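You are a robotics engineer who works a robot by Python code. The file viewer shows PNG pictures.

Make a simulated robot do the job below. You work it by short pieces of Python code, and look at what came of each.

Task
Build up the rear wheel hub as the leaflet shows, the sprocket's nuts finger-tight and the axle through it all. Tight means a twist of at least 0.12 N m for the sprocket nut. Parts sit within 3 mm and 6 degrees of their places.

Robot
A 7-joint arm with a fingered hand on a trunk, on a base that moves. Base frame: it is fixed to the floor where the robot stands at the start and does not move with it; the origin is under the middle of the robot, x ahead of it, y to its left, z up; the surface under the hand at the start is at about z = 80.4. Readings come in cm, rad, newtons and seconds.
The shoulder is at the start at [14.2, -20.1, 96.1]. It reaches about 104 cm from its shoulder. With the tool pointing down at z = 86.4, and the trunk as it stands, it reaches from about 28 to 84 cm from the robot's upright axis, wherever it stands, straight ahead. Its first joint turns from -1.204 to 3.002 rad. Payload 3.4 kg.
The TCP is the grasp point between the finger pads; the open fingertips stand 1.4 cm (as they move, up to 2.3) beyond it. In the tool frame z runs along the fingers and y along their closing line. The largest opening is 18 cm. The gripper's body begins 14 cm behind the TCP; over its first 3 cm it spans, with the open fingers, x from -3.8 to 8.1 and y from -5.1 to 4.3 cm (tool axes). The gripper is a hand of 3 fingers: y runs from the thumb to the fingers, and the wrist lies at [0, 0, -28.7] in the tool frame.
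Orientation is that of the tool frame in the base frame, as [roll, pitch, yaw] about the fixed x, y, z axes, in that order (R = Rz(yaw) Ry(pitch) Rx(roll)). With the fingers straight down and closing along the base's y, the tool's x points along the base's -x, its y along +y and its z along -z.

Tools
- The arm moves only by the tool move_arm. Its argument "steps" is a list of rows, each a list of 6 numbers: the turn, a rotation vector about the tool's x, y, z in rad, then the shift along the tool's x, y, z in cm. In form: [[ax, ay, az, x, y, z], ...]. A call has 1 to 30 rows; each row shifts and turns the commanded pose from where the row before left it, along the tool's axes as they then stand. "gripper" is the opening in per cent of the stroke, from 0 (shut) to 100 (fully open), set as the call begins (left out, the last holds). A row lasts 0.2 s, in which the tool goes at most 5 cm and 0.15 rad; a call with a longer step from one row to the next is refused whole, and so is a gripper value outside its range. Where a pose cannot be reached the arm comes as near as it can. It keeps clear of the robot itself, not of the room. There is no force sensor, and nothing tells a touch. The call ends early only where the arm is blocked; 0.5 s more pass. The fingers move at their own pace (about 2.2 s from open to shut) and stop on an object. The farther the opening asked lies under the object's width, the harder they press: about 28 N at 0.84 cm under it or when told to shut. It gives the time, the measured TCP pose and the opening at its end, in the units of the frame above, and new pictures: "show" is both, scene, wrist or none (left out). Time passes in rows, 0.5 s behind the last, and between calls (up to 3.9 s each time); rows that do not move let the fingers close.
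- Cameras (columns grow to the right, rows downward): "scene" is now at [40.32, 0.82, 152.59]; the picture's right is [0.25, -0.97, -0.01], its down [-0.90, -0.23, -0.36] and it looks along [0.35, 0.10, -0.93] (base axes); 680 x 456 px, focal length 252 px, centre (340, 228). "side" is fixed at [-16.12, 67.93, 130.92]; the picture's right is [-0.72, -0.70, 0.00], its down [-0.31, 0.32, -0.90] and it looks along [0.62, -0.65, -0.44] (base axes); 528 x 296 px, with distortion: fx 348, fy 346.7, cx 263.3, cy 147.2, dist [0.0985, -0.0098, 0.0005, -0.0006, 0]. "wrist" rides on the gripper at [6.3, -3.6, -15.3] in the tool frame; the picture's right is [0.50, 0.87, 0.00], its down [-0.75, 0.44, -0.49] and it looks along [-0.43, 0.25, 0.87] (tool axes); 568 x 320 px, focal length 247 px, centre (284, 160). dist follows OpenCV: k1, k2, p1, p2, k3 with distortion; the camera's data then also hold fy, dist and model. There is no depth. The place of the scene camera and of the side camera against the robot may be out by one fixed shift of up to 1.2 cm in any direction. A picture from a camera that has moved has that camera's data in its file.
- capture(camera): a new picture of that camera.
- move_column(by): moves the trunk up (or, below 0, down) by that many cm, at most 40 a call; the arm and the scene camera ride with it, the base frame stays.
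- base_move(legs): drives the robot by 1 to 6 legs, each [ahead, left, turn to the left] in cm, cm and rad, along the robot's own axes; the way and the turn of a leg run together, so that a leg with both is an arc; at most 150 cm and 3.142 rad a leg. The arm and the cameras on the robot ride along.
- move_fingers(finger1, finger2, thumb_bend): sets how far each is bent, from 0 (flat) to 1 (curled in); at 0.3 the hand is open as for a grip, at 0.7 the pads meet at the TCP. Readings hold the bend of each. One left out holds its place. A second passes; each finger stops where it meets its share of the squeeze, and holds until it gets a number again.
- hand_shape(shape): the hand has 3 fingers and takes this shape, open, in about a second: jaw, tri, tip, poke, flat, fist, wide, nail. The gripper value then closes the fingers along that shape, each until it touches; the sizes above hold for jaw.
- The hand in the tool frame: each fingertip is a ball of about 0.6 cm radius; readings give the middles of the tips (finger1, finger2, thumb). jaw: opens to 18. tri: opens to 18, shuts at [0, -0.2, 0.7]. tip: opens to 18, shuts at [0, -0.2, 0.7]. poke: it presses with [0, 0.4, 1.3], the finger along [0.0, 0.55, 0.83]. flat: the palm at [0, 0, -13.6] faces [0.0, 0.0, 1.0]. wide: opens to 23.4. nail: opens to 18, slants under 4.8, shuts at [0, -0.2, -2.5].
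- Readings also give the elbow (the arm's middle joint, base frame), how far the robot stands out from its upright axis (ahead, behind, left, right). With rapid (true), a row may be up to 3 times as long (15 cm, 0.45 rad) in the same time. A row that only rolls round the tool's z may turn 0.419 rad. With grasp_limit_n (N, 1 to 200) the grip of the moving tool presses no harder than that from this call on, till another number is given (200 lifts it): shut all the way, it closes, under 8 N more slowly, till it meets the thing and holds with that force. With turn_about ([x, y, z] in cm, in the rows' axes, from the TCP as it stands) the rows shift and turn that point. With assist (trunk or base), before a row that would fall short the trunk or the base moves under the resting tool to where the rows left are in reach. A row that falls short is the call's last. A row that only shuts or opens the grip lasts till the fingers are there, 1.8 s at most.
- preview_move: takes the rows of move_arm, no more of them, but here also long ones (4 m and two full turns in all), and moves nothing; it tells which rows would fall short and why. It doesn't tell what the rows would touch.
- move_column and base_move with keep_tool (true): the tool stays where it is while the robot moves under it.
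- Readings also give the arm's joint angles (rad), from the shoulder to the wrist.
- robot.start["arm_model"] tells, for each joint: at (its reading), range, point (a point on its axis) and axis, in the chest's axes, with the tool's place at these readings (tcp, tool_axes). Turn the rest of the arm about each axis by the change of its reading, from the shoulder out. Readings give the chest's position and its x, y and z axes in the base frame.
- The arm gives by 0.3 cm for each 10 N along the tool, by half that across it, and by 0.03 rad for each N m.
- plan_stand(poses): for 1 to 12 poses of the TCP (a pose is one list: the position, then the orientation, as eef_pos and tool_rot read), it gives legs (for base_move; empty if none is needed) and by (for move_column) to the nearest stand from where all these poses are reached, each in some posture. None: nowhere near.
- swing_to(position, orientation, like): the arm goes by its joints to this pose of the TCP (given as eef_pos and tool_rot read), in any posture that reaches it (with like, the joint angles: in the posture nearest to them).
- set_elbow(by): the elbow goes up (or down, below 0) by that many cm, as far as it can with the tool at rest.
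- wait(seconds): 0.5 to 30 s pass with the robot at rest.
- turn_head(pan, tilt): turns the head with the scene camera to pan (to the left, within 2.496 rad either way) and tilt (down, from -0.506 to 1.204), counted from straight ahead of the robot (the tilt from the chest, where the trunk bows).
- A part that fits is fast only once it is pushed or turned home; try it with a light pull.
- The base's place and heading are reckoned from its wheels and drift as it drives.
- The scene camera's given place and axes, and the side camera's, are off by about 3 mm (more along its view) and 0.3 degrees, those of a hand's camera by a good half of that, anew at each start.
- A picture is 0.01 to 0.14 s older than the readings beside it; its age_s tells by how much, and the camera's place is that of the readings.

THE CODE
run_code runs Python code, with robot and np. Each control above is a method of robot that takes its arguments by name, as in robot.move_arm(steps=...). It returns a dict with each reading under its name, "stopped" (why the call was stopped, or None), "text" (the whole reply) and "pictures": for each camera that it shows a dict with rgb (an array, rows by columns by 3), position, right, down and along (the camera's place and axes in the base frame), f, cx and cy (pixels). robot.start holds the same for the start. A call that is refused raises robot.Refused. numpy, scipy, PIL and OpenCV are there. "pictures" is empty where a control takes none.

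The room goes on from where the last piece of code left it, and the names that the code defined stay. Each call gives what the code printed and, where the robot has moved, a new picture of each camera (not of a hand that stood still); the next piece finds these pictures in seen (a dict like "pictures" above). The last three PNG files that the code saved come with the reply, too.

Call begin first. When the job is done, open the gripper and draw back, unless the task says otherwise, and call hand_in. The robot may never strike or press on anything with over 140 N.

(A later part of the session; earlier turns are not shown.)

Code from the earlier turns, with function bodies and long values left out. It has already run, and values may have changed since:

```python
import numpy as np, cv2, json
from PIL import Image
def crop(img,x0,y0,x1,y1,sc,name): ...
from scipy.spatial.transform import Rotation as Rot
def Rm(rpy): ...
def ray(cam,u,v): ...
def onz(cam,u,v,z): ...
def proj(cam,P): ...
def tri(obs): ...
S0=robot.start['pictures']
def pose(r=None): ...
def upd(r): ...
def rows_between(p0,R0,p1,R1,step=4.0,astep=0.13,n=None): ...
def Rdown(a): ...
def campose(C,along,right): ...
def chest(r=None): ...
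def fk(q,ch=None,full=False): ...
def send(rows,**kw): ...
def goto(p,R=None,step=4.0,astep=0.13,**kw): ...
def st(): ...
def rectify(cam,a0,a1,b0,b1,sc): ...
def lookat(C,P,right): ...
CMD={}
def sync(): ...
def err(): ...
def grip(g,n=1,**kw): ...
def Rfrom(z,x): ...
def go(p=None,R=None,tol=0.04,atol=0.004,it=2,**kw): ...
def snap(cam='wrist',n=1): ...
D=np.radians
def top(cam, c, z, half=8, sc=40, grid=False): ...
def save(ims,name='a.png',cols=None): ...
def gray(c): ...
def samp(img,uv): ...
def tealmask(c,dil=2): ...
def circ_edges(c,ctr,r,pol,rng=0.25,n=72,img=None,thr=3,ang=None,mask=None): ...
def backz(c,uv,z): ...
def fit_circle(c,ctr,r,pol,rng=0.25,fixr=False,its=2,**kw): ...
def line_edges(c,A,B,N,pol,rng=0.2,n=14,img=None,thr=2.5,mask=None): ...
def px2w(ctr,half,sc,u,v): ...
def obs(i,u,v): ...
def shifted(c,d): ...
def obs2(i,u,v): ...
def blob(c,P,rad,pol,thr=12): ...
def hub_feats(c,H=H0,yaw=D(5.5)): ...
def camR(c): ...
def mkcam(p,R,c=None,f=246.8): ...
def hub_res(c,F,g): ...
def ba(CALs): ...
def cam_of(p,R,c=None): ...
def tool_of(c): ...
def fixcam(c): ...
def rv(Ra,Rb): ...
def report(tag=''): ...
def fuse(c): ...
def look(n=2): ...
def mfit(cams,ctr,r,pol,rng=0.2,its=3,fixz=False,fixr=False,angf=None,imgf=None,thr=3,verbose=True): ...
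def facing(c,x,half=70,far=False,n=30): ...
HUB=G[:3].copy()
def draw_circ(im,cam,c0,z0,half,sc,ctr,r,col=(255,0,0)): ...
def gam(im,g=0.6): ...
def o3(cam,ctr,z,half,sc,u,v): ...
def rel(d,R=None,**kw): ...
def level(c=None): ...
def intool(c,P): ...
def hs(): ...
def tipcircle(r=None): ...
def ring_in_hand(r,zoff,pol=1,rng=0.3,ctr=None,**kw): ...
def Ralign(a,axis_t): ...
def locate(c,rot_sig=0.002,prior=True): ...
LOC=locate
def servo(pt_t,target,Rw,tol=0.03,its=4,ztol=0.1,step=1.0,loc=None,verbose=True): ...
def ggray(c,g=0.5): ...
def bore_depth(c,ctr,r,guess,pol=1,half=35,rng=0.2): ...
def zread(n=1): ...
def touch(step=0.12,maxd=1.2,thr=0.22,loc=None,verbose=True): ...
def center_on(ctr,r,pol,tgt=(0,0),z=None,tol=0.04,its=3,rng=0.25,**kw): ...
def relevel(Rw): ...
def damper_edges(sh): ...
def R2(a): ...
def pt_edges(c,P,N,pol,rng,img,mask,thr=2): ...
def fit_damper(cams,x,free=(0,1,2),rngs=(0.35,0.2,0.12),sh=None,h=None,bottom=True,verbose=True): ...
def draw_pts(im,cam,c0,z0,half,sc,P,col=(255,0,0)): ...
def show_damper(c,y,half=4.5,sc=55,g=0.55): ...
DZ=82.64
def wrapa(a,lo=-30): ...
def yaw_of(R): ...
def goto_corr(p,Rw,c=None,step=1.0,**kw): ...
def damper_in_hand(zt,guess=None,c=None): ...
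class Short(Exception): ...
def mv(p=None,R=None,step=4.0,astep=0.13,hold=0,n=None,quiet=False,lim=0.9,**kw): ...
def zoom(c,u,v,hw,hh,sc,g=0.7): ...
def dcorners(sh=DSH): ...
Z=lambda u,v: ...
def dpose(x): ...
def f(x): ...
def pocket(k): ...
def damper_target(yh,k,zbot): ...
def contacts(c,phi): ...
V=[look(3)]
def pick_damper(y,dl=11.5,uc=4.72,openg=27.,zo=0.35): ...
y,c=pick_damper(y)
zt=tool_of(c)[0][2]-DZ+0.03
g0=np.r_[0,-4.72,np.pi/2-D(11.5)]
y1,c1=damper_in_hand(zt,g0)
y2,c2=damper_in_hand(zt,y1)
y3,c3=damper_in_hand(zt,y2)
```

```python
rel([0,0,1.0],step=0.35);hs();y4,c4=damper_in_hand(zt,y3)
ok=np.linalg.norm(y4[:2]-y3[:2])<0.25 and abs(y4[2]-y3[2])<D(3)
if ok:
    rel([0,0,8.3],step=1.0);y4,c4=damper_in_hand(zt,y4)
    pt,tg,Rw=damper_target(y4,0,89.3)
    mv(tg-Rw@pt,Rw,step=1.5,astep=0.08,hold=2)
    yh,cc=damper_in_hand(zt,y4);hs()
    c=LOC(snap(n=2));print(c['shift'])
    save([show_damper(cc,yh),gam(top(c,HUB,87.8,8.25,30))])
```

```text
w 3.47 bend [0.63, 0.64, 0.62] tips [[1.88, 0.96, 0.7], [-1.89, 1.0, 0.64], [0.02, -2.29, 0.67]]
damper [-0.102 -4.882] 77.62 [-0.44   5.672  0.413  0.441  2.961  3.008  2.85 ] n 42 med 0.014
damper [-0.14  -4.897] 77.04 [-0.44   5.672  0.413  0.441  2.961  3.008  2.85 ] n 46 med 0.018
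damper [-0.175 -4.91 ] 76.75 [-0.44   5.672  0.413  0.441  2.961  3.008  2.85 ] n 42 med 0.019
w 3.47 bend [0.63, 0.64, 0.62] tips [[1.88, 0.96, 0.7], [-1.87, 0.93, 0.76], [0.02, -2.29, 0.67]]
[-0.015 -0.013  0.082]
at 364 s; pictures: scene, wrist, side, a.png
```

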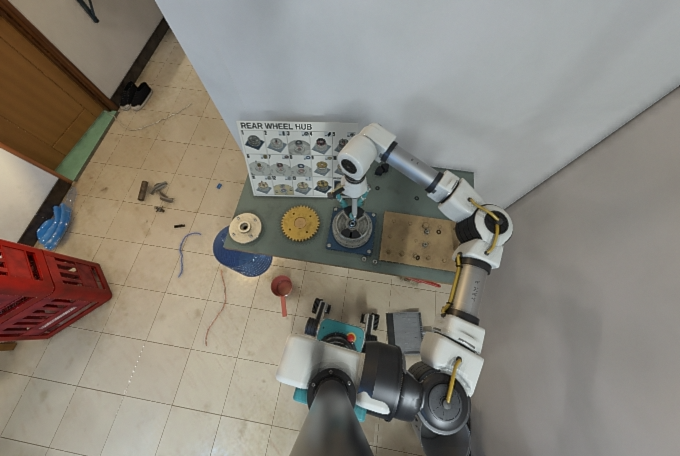

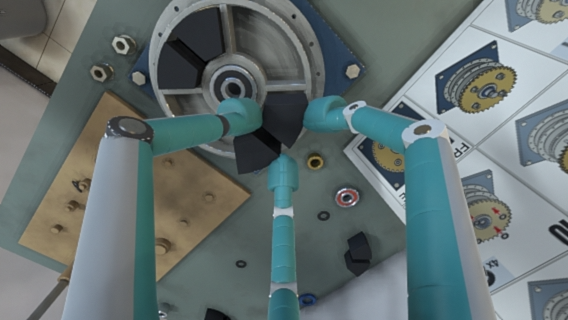

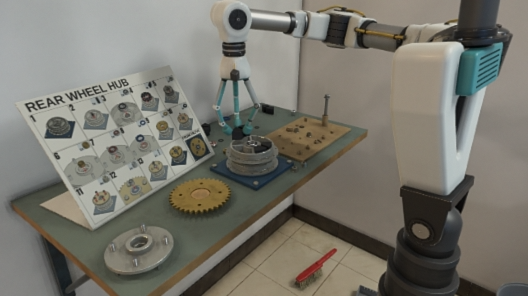

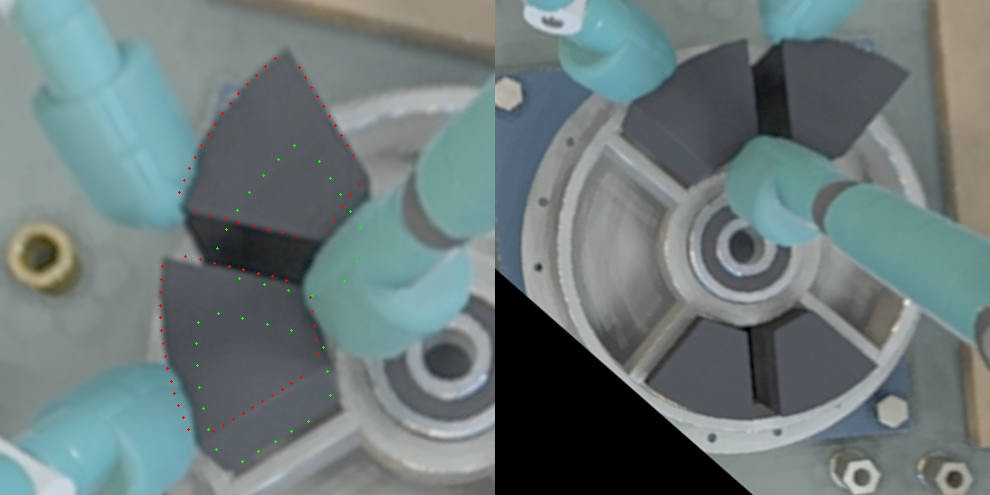

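```python
def place_damper(yh,k,zt):
    pt,tg,Rw=damper_target(yh,k,88.15)
    c=servo(pt,tg,Rw,tol=0.05,its=4);ca=c
    for z in (tool_of(c)[0][2]-0.75,89.7):
        p,R=tool_of(c);d=tg-(p+R@pt)
        rel([d[0],d[1],z-p[2]],step=0.2);c=LOC(snap(n=2));p,R=tool_of(c);y_,cc=damper_in_hand(zt,guess=yh,c=c);print(p+R@pt,tg,'cmd',CMD['p'][2])
        if np.linalg.norm(y_[:2]-yh[:2])>0.35 or p[2]-z>0.2: print('check!');save([gam(top(c,tg,87.8,5,60))]);return
    cb=c
    grip(25,n=4);rel([0,0,2.5]);c=LOC(snap(n=2))
    save([gam(top(c_,tg,87.8,5,50)) for c_ in (ca,cb,c)])
place_damper(yh,0,zt)
```

```text
at [52.385  6.311 89.275] d [ 0.157 -0.101 -1.125] rot [-2.2 -2.8  1. ] shift [-0.018 -0.016  0.078]
  at [52.582  6.241 88.244] d [-0.039 -0.032 -0.094] rot [-2.8 -0.9  1.5] shift [ 0.032  0.006 -0.024]
  at [52.556  6.215 88.107] d [-0.014 -0.006  0.043] rot [-2.6 -1.6  1.2] shift [ 0.148 -0.066  0.109]
damper [-0.21  -4.871] 76.11 [-0.44   5.672  0.413  0.441  2.961  3.008  2.85 ] n 48 med 0.026
[52.58   6.258 87.301] [52.542  6.209 88.15 ] cmd 90.42027605178016
damper [-0.202 -4.876] 76.54 [-0.44   5.672  0.413  0.441  2.961  3.008  2.85 ] n 36 med 0.018
[52.547  6.198 86.7  ] [52.542  6.209 88.15 ] cmd 89.72820086782637
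at 371 s; pictures: scene, wrist, side, a.png
```

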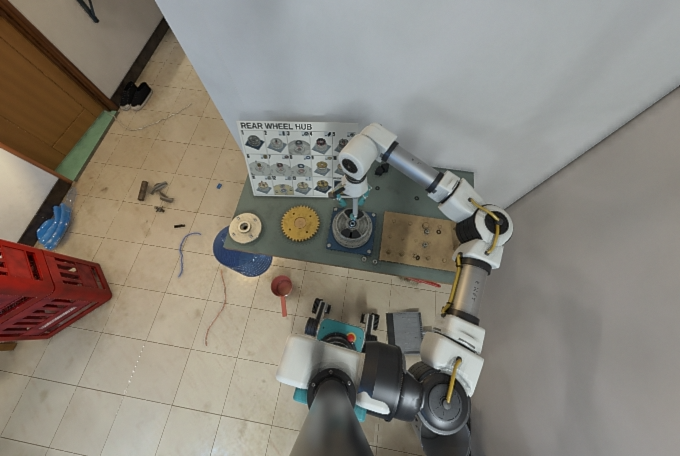

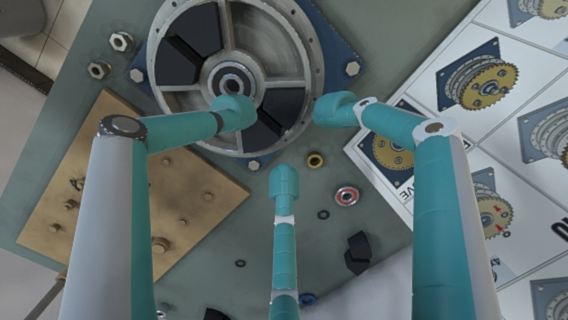

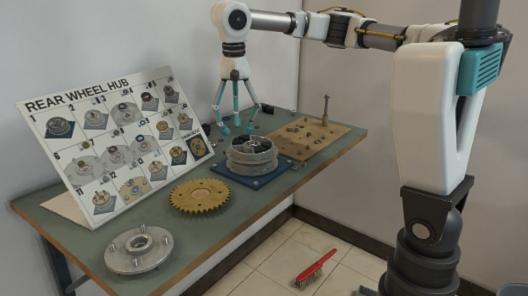

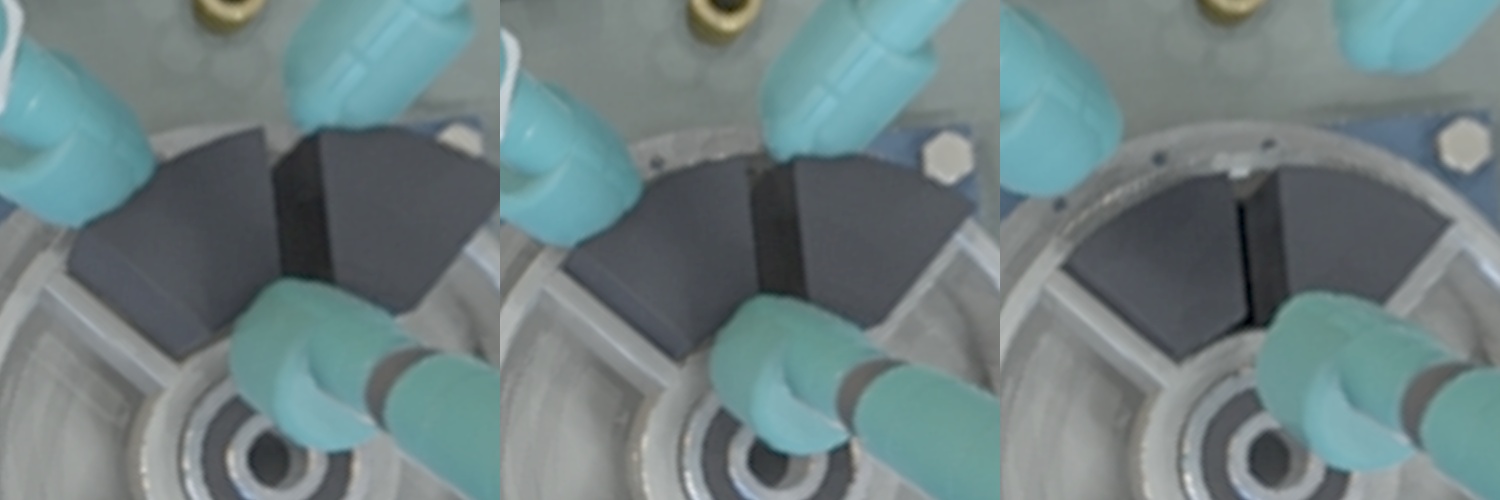

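```python
def vline(obs):
    A=[];b=[]
    for cam,u,v in obs:
        o,d=ray(cam,u,v);n=np.array([-d[1],d[0]]);n/=np.linalg.norm(n);A.append(n);b.append(n@o[:2])
    x=np.linalg.lstsq(np.array(A),np.array(b),rcond=None)[0];return x,np.array(A)@x-np.array(b)
sn=snap('scene',4);sd=snap('side',4)
save([np.array(Image.fromarray(gam(sd['rgb'],0.7)).resize((1584,888),Image.BICUBIC))])
print(vline([(S0['scene'],680,181),(S0['scene'],510,254),(sn,680,87),(sn,505,211),(sd,302,5),(sd,297,100)]))
print(vline([(S0['scene'],46,0),(S0['scene'],150,130),(sn,155,0),(sn,236,150)]))
```

```text
(array([ 92.537, -70.136]), array([ 0.027,  0.308, -0.211,  0.293, -0.123, -0.294]))
(array([81.747, 72.898]), array([ 1.785, -1.426,  0.86 , -1.224]))
at 371 s; pictures: a.png
```

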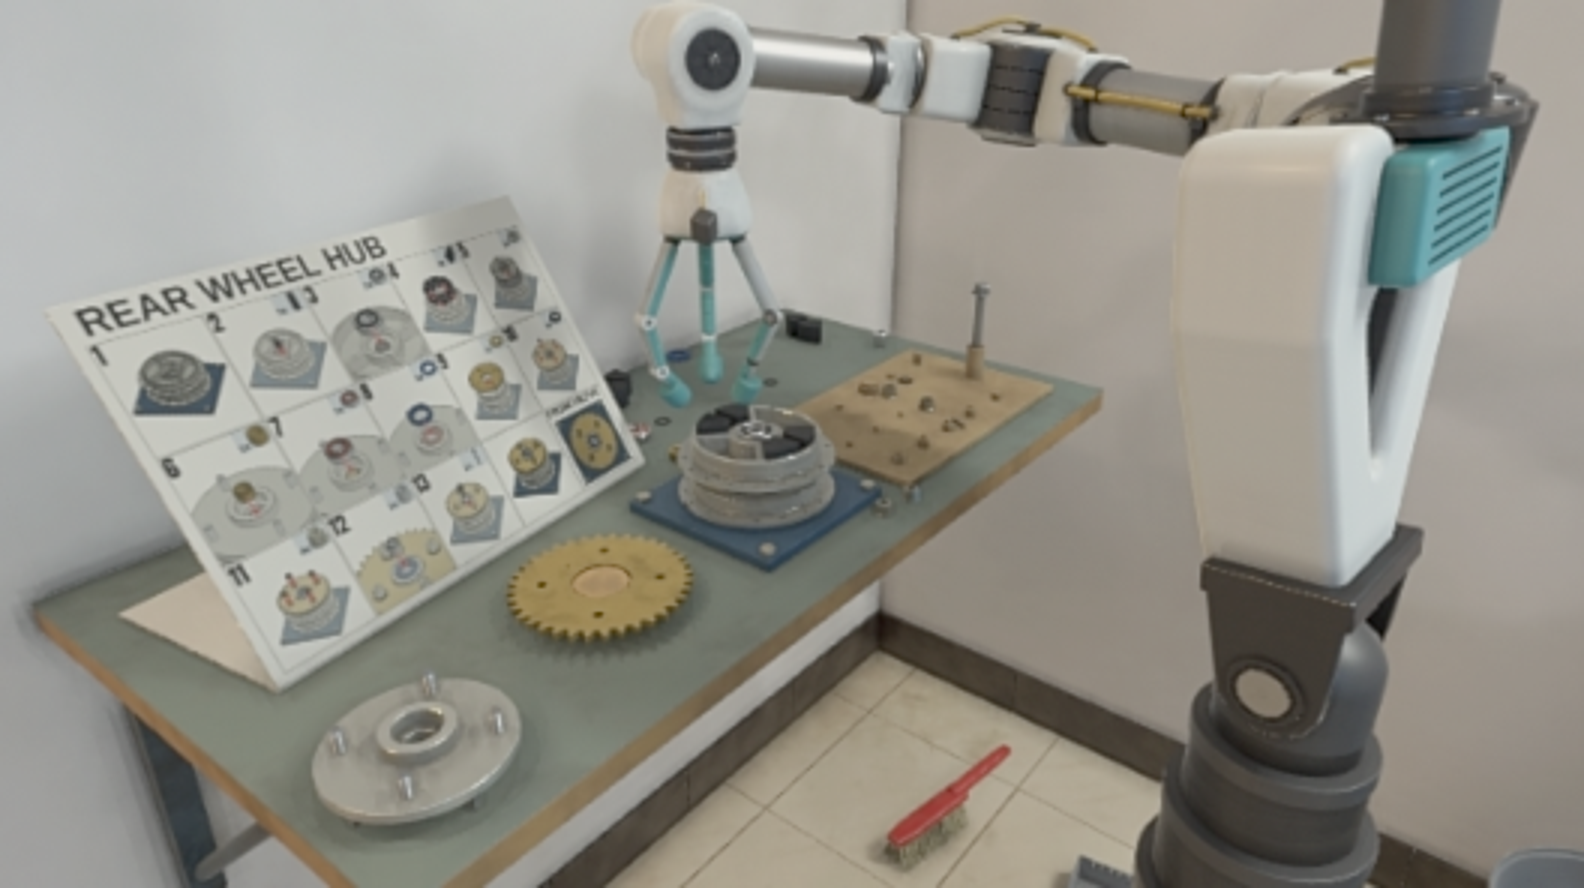

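```python
WN=np.array([np.cos(D(5.55)),np.sin(D(5.55)),0])
def walld(P): return (np.array([87.0,-14.6,0])-np.array(P,float))@WN
mv([55,0,96],quiet=True,gripper=45.);mv([62,-12,96],Rdown(D(140)),quiet=True);mv([68,-20,95],Rdown(D(0)),quiet=True)
mv([76,-30,90],Rdown(D(-23)),hold=2,quiet=True);st();V3=[look(3)]
mv([74,-3,91],Rdown(D(-23)),hold=2,quiet=True);st();V1=[look(3)]
save([gam(top(V3[0],(78,-31.5),DZ,6,55,True),0.6),gam(top(V1[0],(79,0),DZ,6,55,True),0.6)])
```

```text
t 382.6 pos [75.9, -29.7, 90.0] rot [3.14, -0.007, 2.744] w 8.02 tri q [1.717, 0.501, -1.48, 0.588, -1.644, 1.656, 2.054] trunk [-25.5, 28.7]
t 384.5 pos [74.35, -2.68, 90.69] rot [-3.139, -0.006, 2.744] w 8.02 tri q [1.726, 0.122, -1.473, 0.595, -1.635, 1.663, 2.44] trunk [-25.5, 28.7]
at 385 s; pictures: scene, wrist, side, a.png
```

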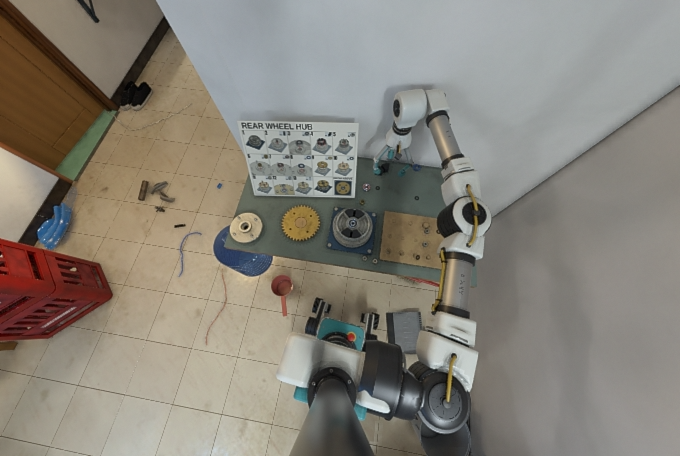

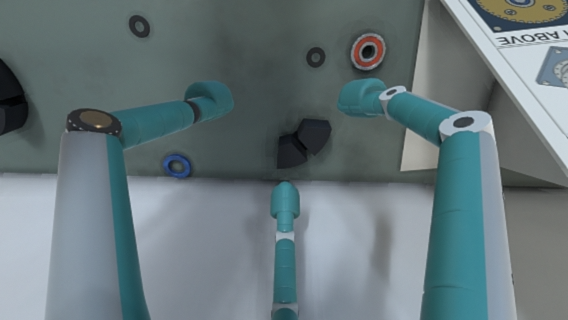

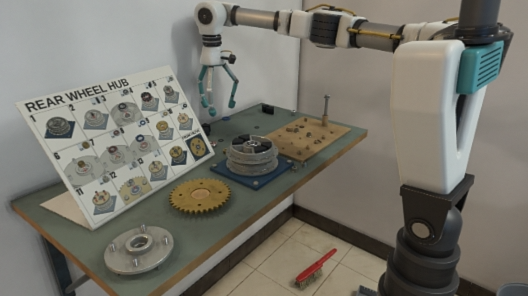

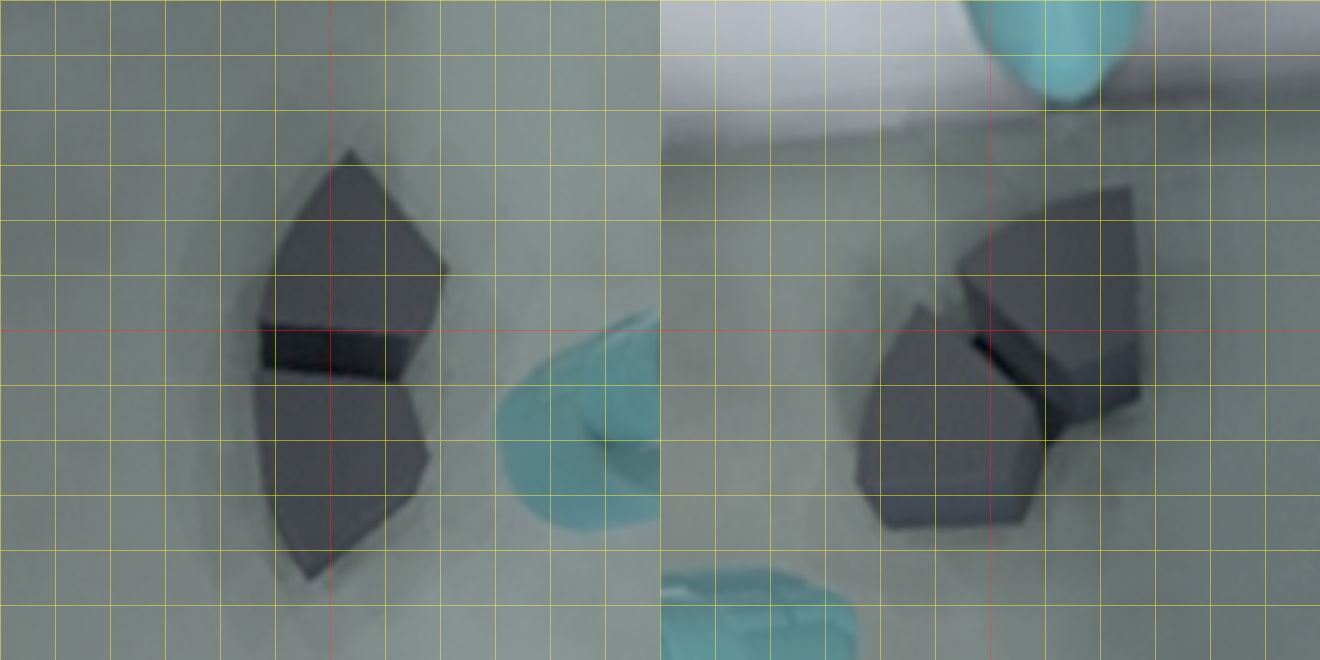

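```python
y1_=fit_damper(V1,[75.95,-3.15,D(47),DZ])
y=fit_damper(V3,[77.2,-35.85,D(85),DZ])
mv([74,-18,91],quiet=True)
y,c=pick_damper(y,zo=0.3);st()
zt=tool_of(c)[0][2]-DZ;print(zt)
r=grip(20,n=4,grasp_limit_n=6);hs();y1,c1=damper_in_hand(zt,g0)
r=grip(17,n=6);hs();y3,c3=damper_in_hand(zt,y1)
rel([0,0,1.0],step=0.35);hs();y4,c4=damper_in_hand(zt,y3)
save([show_damper(c,y),show_damper(c3,y3),show_damper(c4,y4)])
```

```text
damper [76.02 -3.18] 46.82 [82.64   5.672  0.413  0.441  2.961  3.008  2.85 ] n 62 med 0.012
damper [ 77.194 -35.81 ] 84.53 [82.64   5.672  0.413  0.441  2.961  3.008  2.85 ] n 61 med 0.018
damper [ 77.171 -35.784] 84.08 [82.64   5.672  0.413  0.441  2.961  3.008  2.85 ] n 63 med 0.012
  d [-0.08  -0.199 -1.757] [  1.3   0.5 -12. ]
damper [ 77.237 -35.793] 84.06 [82.64   5.672  0.413  0.441  2.961  3.008  2.85 ] n 59 med 0.013
  d [ 0.107  0.063 -0.05 ] [-0.5 -1.8 -4.1]
damper [ 77.154 -35.834] 83.87 [82.64   5.672  0.413  0.441  2.961  3.008  2.85 ] n 60 med 0.015
  d [-0.069 -0.001  0.075] [-1.5 -3.4  1.5]
t 391.1 pos [76.8, -31.23, 82.78] rot [3.141, -0.003, -3.049] w 4.93 tri q [1.623, 0.478, -1.484, 0.504, -1.651, 1.55, 1.504] trunk [-25.5, 28.7]
0.22476616714091335
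w 3.51 bend [0.62, 0.62, 0.62] tips [[2.01, 1.23, 0.65], [-2.01, 1.2, 0.63], [0.04, -2.41, 0.66]]
damper [-0.11 -4.74] 77.98 [-0.225  5.672  0.413  0.441  2.961  3.008  2.85 ] n 52 med 0.015
w 3.39 bend [0.63, 0.63, 0.62] tips [[1.93, 1.07, 0.74], [-1.84, 1.08, 0.67], [-0.01, -2.33, 0.72]]
damper [-0.096 -4.752] 78.25 [-0.225  5.672  0.413  0.441  2.961  3.008  2.85 ] n 49 med 0.018
w 3.33 bend [0.63, 0.63, 0.62] tips [[1.93, 1.07, 0.74], [-1.84, 1.08, 0.67], [-0.01, -2.33, 0.72]]
damper [-0.109 -4.789] 78.24 [-0.225  5.672  0.413  0.441  2.961  3.008  2.85 ] n 51 med 0.017
at 396 s; pictures: scene, wrist, side, a.png
```

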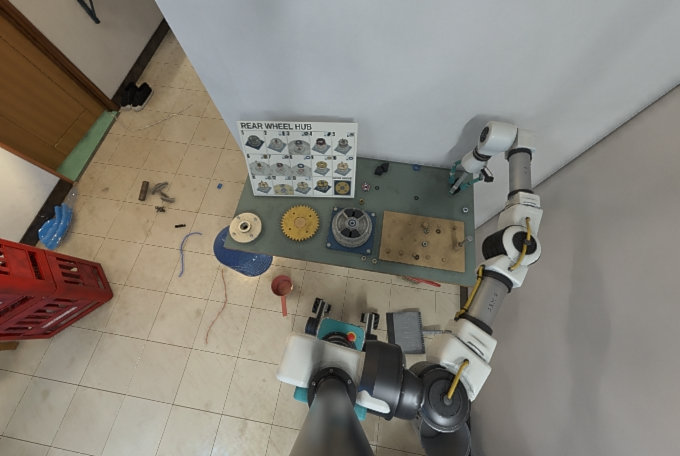

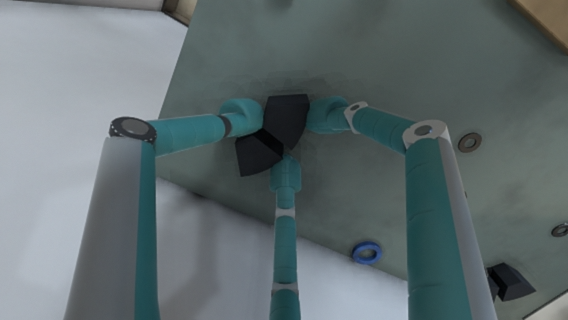

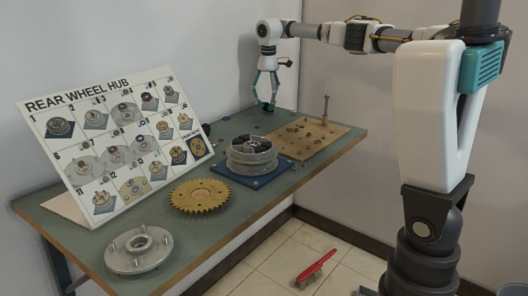

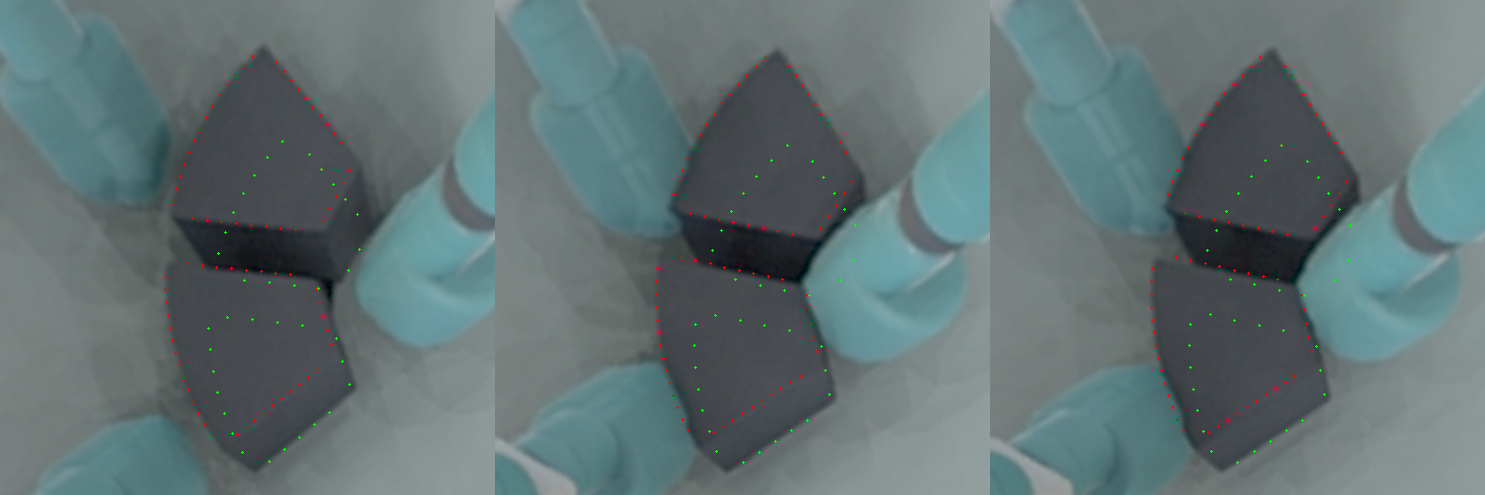

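```python
rel([-2,0,8.5],step=1.0)
pt,tg,Rw=damper_target(y4,1,89.4)
mv(tg-Rw@pt,Rw,step=1.8,astep=0.08,hold=2);st()
yh,cc=damper_in_hand(zt,y4);hs()
if np.linalg.norm(yh[:2]-y4[:2])<0.3: place_damper(yh,1,zt)
```

```text
t 404.9 pos [46.77, 10.35, 92.26] rot [3.139, -0.002, -2.834] w 3.49 tri q [1.756, 0.206, -1.478, 1.6, -1.506, 1.674, 2.665] trunk [-25.5, 28.7]
damper [-0.116 -4.866] 77.88 [-0.225  5.672  0.413  0.441  2.961  3.008  2.85 ] n 45 med 0.011
w 3.49 bend [0.63, 0.63, 0.62] tips [[1.84, 1.03, 0.72], [-1.87, 1.01, 0.61], [0.03, -2.39, 0.75]]
  at [47.727 10.027 89.345] d [ 0.207 -0.025 -1.195] rot [-0.4 -2.7  3.9] shift [ 0.036  0.088 -0.028]
  at [48.055 10.071 88.115] d [-0.121 -0.07   0.035] rot [-1.  -2.4  3.4] shift [-0.003  0.069 -0.008]
  at [47.961 10.021 88.149] d [-0.027 -0.02   0.001] rot [-1.4 -2.7  3.3] shift [-0.001  0.03  -0.015]
damper [-0.118 -4.865] 77.96 [-0.225  5.672  0.413  0.441  2.961  3.008  2.85 ] n 42 med 0.015
[47.933 10.01  87.518] [47.934 10.001 88.15 ] cmd 90.36448531754675
damper [-0.118 -4.862] 77.76 [-0.225  5.672  0.413  0.441  2.961  3.008  2.85 ] n 39 med 0.019
[47.958  9.975 86.75 ] [47.934 10.001 88.15 ] cmd 89.66784002394117
at 412 s; pictures: scene, wrist, side, a.png
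```

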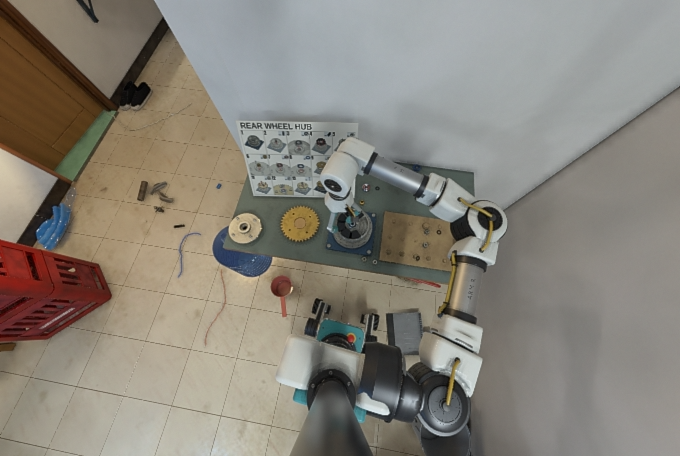

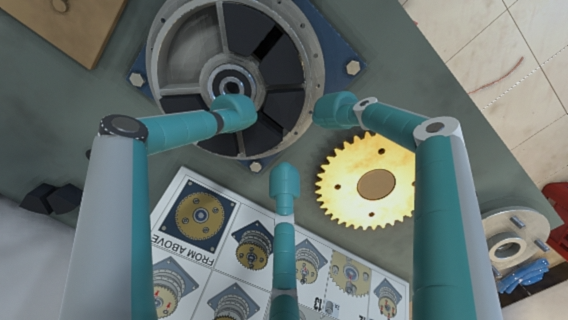

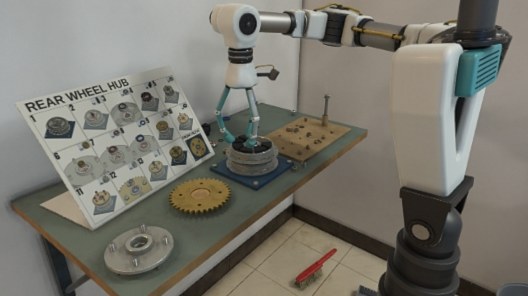

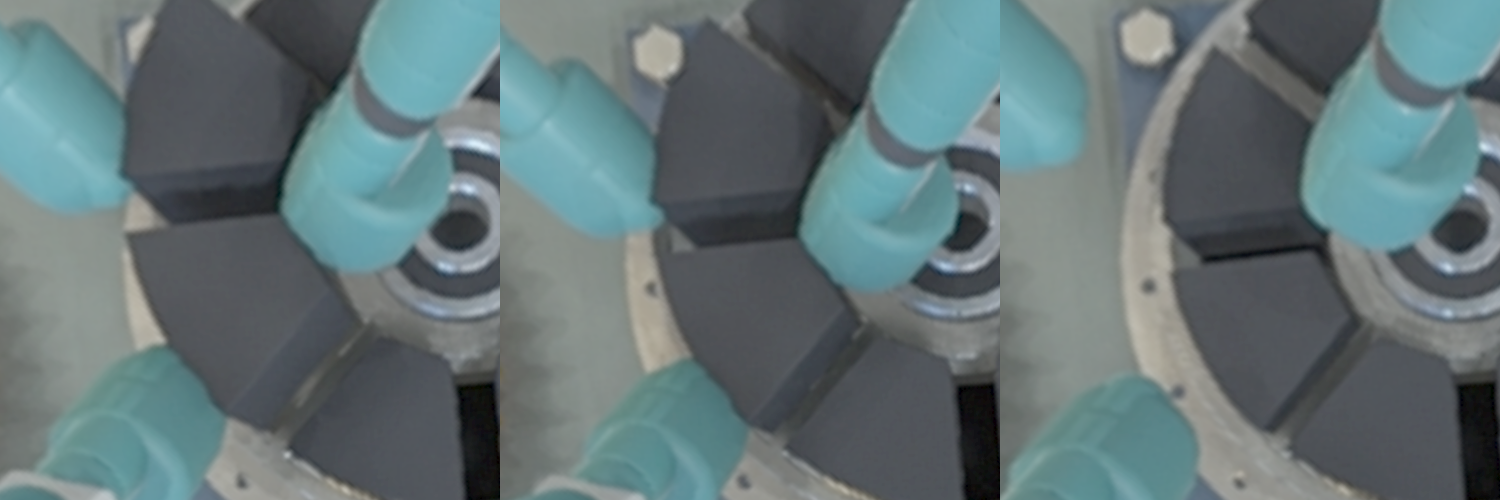

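```python
def Rlean(a,az,t):
    """fingers down at turn a, the wrist leaning by t toward azimuth az"""
    return Rot.from_rotvec(t*np.array([-np.sin(az),np.cos(az),0])).as_matrix()@Rdown(a)
def handpts(p,R,rho):
    P=[]
    for az in (30,150,270):
        d=np.array([np.cos(D(az)),np.sin(D(az)),0])
        P+=[(d*rho+[0,0,0.7],0.68),(d*(rho*0.62+5.0)+[0,0,-7.0],0.9)]
    P+=[(np.array([0,0,-15.]),5.3),(np.array([6.5,-3.7,-16.5]),2.3),(np.array([0,0,-28.7]),6.0)]
    return [(p+R@q,r) for q,r in P]
def wallgap(p,R,rho): return np.round([walld(q)-r for q,r in handpts(p,R,rho)],1)
y=y1_;u=np.array([np.cos(y[2]),np.sin(y[2]),0])
Rp=Rlean(D(17),D(222),D(22));B=np.r_[y[:2],81.3]+u*(5.67+1.8);pp=B-0.7*Rp[:,2]
print(pp,wallgap(pp,Rp,1.3),[q.round(1) for q,r in handpts(pp,Rp,1.3)])
rel([0,0,2],gripper=8.);mv([60,-4,94],quiet=True);mv([72,-4,90],Rp,quiet=True)
mv(pp+[0,0,3.6],hold=2,step=2.5);st()
c=look();y=fit_damper([c],y[:4]);pt,Rt=tool_of(c);print(pt,pp)
save([show_damper(c,y)])
```

```text
[80.937  2.092 81.949] [ 4.7 10.9  2.6  1.6  3.2  4.3  3.6 12.3  7.1] [array([79.9,  2.6, 81. ]), array([73.5,  1.8, 87.2]), array([81.9,  3.2, 81.8]), array([82.6,  4.3, 90.6]), array([81.5,  1.1, 81.1]), array([80.8, -5.1, 87.5]), array([76.8, -1.7, 95.9]), array([71.6, -7.1, 94.5]), array([ 72.9,  -5.1, 108.6])]
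mv err [ 0.053  0.318 -0.149] [0.003 0.    0.001]
t 417.9 pos [80.99, 2.41, 85.4] rot [2.969, 0.347, -2.875] w 1.55 tri q [1.59, 0.223, -1.391, 0.766, -1.676, 1.229, 1.792] trunk [-25.5, 28.7]
damper [75.97  -3.286] 47.16 [82.64   5.672  0.413  0.441  2.961  3.008  2.85 ] n 71 med 0.018
[80.908  2.452 85.402] [80.937  2.092 81.949]
at 418 s; pictures: scene, wrist, side, a.png
```

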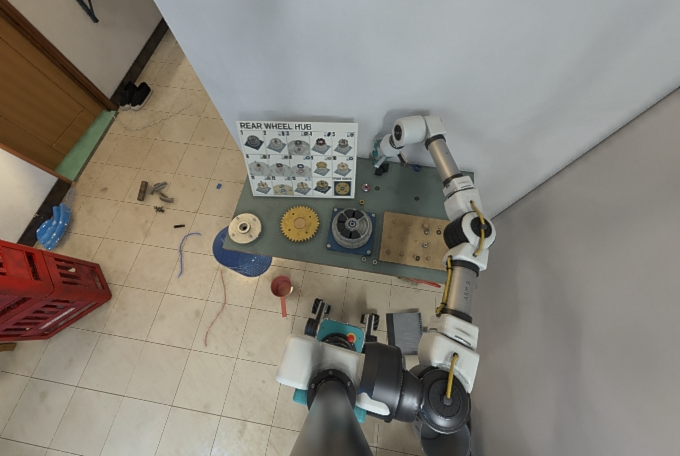

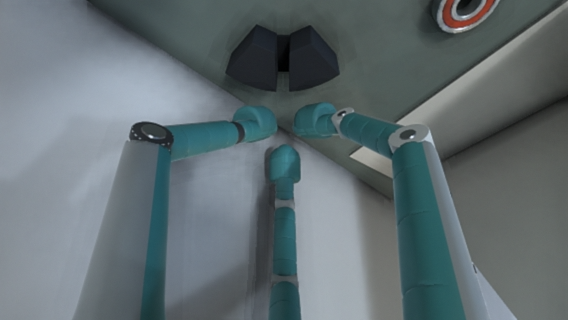

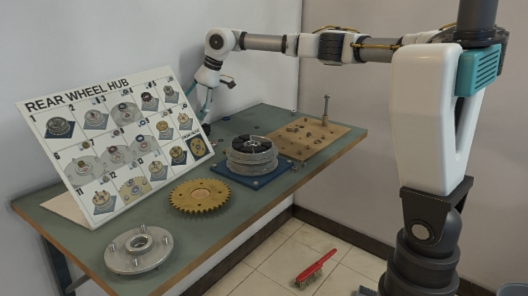

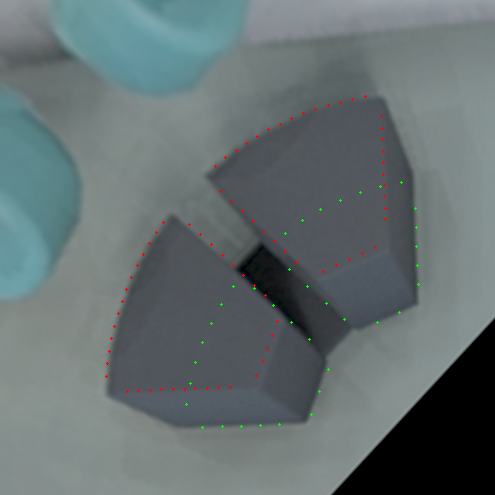

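```python
goto_corr(pp+[0,0,1.1],Rp,c,step=0.6);c=look();y=fit_damper([c],y[:4]);print(tool_of(c)[0]);ims=[show_damper(c,y)]
for d in (1.0,3.0,3.0):
    rel(-u*d,step=0.35);c=look();y[:2]-=u[:2]*(d if d>1 else 0.8);y=fit_damper([c],y[:4],rngs=(0.5,0.3,0.12));ims.append(show_damper(c,y))
rel(u*0.8+[0,0,2.5])
save(ims,cols=2)
```

```text
damper [75.996 -3.259] 46.57 [82.64   5.672  0.413  0.441  2.961  3.008  2.85 ] n 45 med 0.011
[81.011  2.067 83.005]
damper [75.792 -3.867] 49.42 [82.64   5.672  0.413  0.441  2.961  3.008  2.85 ] n 45 med 0.007
damper [73.774 -5.984] 49.29 [82.64   5.672  0.413  0.441  2.961  3.008  2.85 ] n 42 med 0.005
damper [71.735 -8.26 ] 49.22 [82.64   5.672  0.413  0.441  2.961  3.008  2.85 ] n 48 med 0.011
at 426 s; pictures: scene, wrist, side, a.png
```

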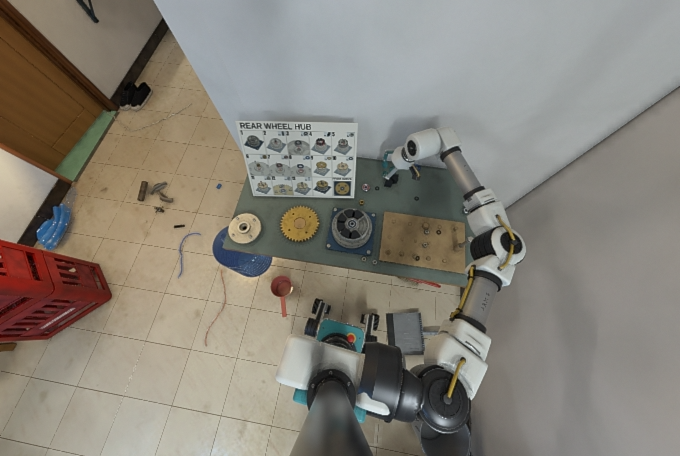

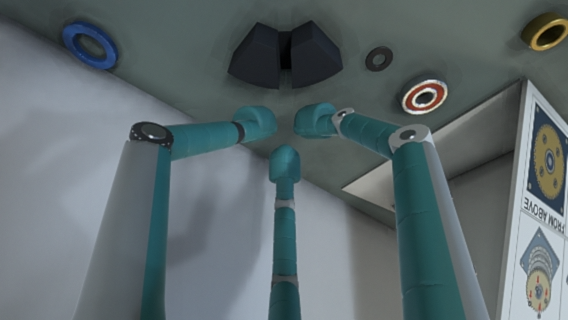

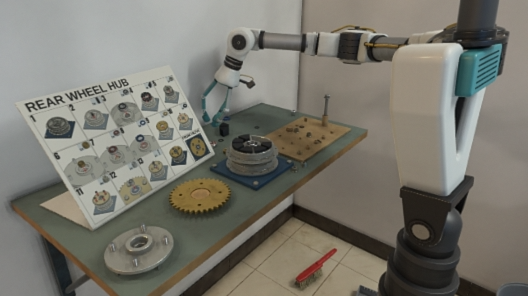

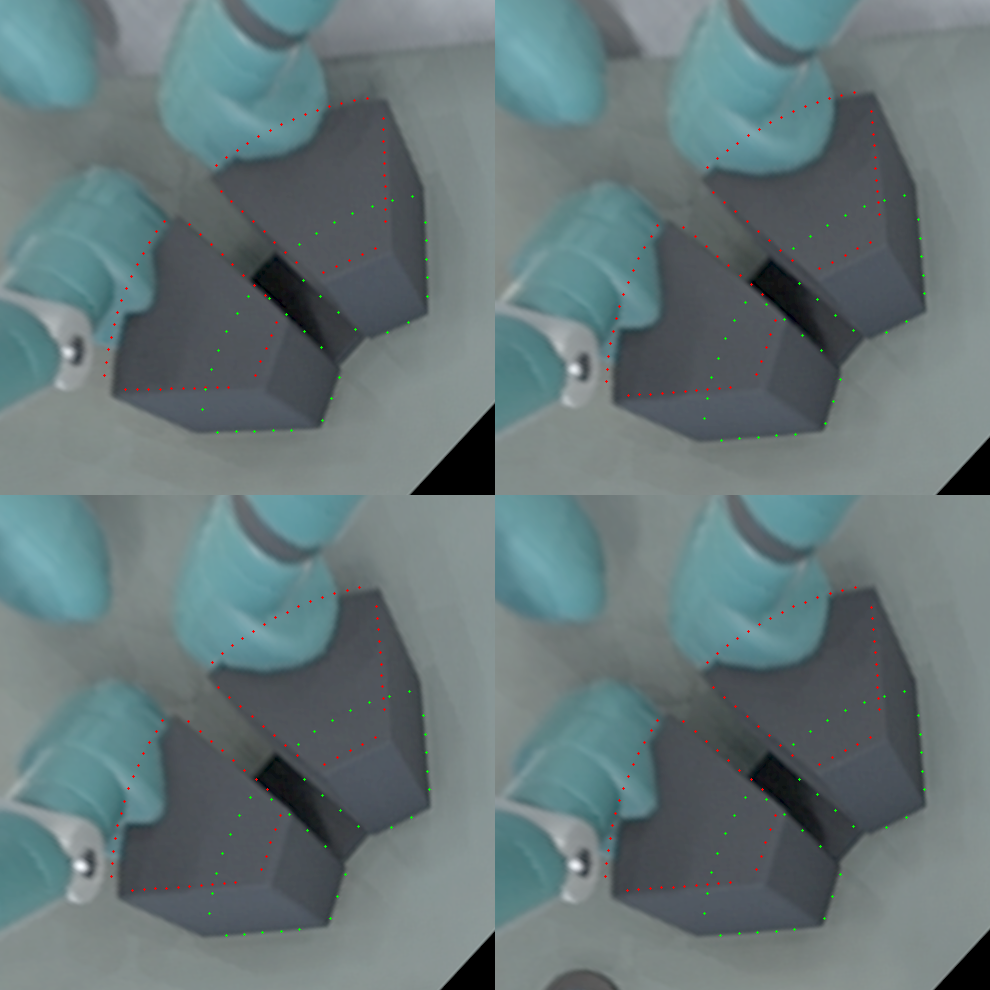

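```python
mv([74,-4.1,86.5],Rdown(D(-29)),quiet=True)
y,c=pick_damper(y,zo=0.33);st()
zt=tool_of(c)[0][2]-DZ;print(zt)
r=grip(20,n=4,grasp_limit_n=6);hs();y1,c1=damper_in_hand(zt,g0)
r=grip(17,n=6);hs();y3,c3=damper_in_hand(zt,y1)
rel([0,0,1.0],step=0.35);hs();y4,c4=damper_in_hand(zt,y3)
save([show_damper(c,y),show_damper(c3,y3),show_damper(c4,y4)])
```

```text
damper [71.647 -8.315] 49.04 [82.64   5.672  0.413  0.441  2.961  3.008  2.85 ] n 62 med 0.015
  d [-0.188 -0.305 -1.703] [ -0.6  -1.1 -12.3]
damper [71.564 -8.36 ] 48.91 [82.64   5.672  0.413  0.441  2.961  3.008  2.85 ] n 49 med 0.024
  d [ 0.053 -0.035 -0.021] [-3.2 -4.4  2.7]
t 430.2 pos [73.84, -4.24, 83.0] rot [3.14, -0.005, 2.622] w 4.97 tri q [1.625, 0.185, -1.473, 0.686, -1.677, 1.574, 2.588] trunk [-25.5, 28.7]
0.3509736796703038
w 3.55 bend [0.63, 0.63, 0.62] tips [[1.82, 1.16, 0.7], [-1.93, 1.07, 0.71], [-0.02, -2.4, 0.71]]
damper [-0.001 -4.765] 77.53 [-0.351  5.672  0.413  0.441  2.961  3.008  2.85 ] n 44 med 0.021
w 3.39 bend [0.64, 0.64, 0.62] tips [[1.84, 1.1, 0.68], [-1.83, 1.06, 0.71], [-0.02, -2.4, 0.71]]
damper [-0.021 -4.785] 77.57 [-0.351  5.672  0.413  0.441  2.961  3.008  2.85 ] n 45 med 0.018
w 3.36 bend [0.64, 0.64, 0.62] tips [[1.84, 1.1, 0.68], [-1.83, 1.06, 0.71], [-0.02, -2.4, 0.71]]
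damper [-0.055 -4.796] 77.24 [-0.351  5.672  0.413  0.441  2.961  3.008  2.85 ] n 50 med 0.014
at 435 s; pictures: scene, wrist, side, a.png
```

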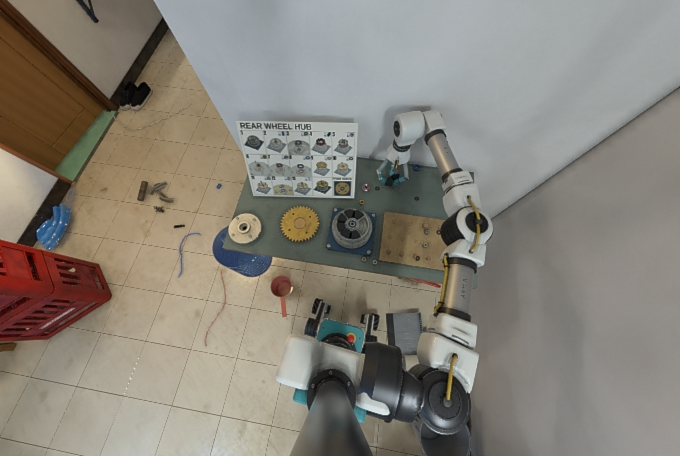

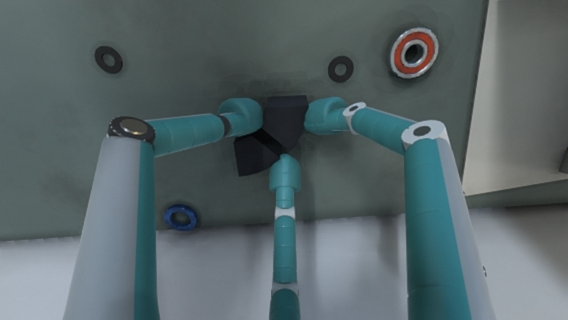

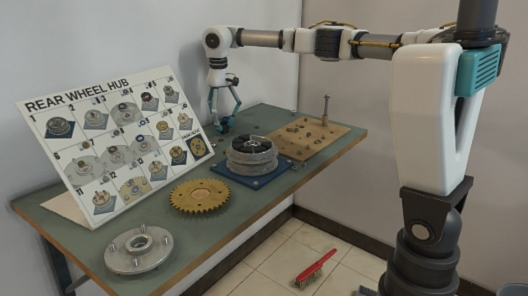

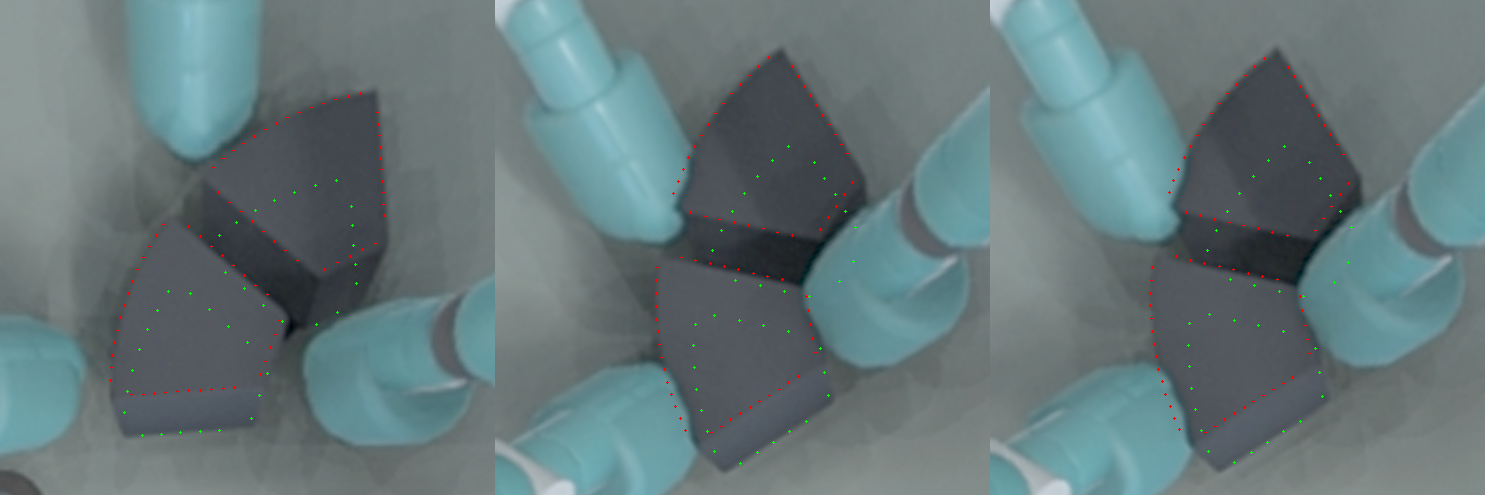

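```python
rel([-2,-1,3],step=1.0);mv([64,-7,92.4],Rdown(D(80)),step=1.5,astep=0.1,quiet=True)
pt,tg,Rw=damper_target(y4,3,89.4)
mv(tg-Rw@pt,Rw,step=1.5,astep=0.1,hold=2);st()
yh,cc=damper_in_hand(zt,y4);hs()
if np.linalg.norm(yh[:2]-y4[:2])<0.3: place_damper(yh,3,zt)
```

```text
mv err [-0.039 -0.11  -0.481] [0.003 0.003 0.008]
t 445.5 pos [49.75, 1.2, 91.92] rot [-3.138, 0.002, 0.328] w 3.4 tri q [1.714, 0.424, -1.436, 1.681, -1.534, 1.71, -0.635] trunk [-25.5, 28.7]
damper [-0.087 -4.867] 76.71 [-0.351  5.672  0.413  0.441  2.961  3.008  2.85 ] n 46 med 0.012
w 3.4 bend [0.64, 0.64, 0.62] tips [[1.78, 1.01, 0.74], [-1.97, 1.02, 0.73], [-0.02, -2.4, 0.71]]
  at [48.616  1.58  88.979] d [ 0.134  0.021 -0.829] rot [-3.2 -2.9  1.6] shift [ 0.016 -0.009 -0.02 ]
  at [48.717  1.682 88.288] d [ 0.033 -0.081 -0.138] rot [-7.1 -3.1  2.2] shift [-0.032 -0.061  0.021]
  at [48.811  1.611 88.004] d [-0.061 -0.01   0.146] rot [ 2.9 -2.   3.5] shift [ 0.036 -0.154 -0.028]
  at [48.681  1.534 88.265] d [ 0.07   0.066 -0.115] rot [ 1.9 -2.1  6.6] shift [ 0.019 -0.091  0.026]
damper [-0.078 -4.847] 77.06 [-0.351  5.672  0.413  0.441  2.961  3.008  2.85 ] n 44 med 0.016
[48.773  1.637 87.572] [48.75   1.601 88.15 ] cmd 90.83587219647528
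damper [-0.109 -4.774] 76.14 [-0.351  5.672  0.413  0.441  2.961  3.008  2.85 ] n 37 med 0.016
[48.737  1.593 86.78 ] [48.75   1.601 88.15 ] cmd 89.96579380699386
at 453 s; pictures: scene, wrist, side, a.png
```

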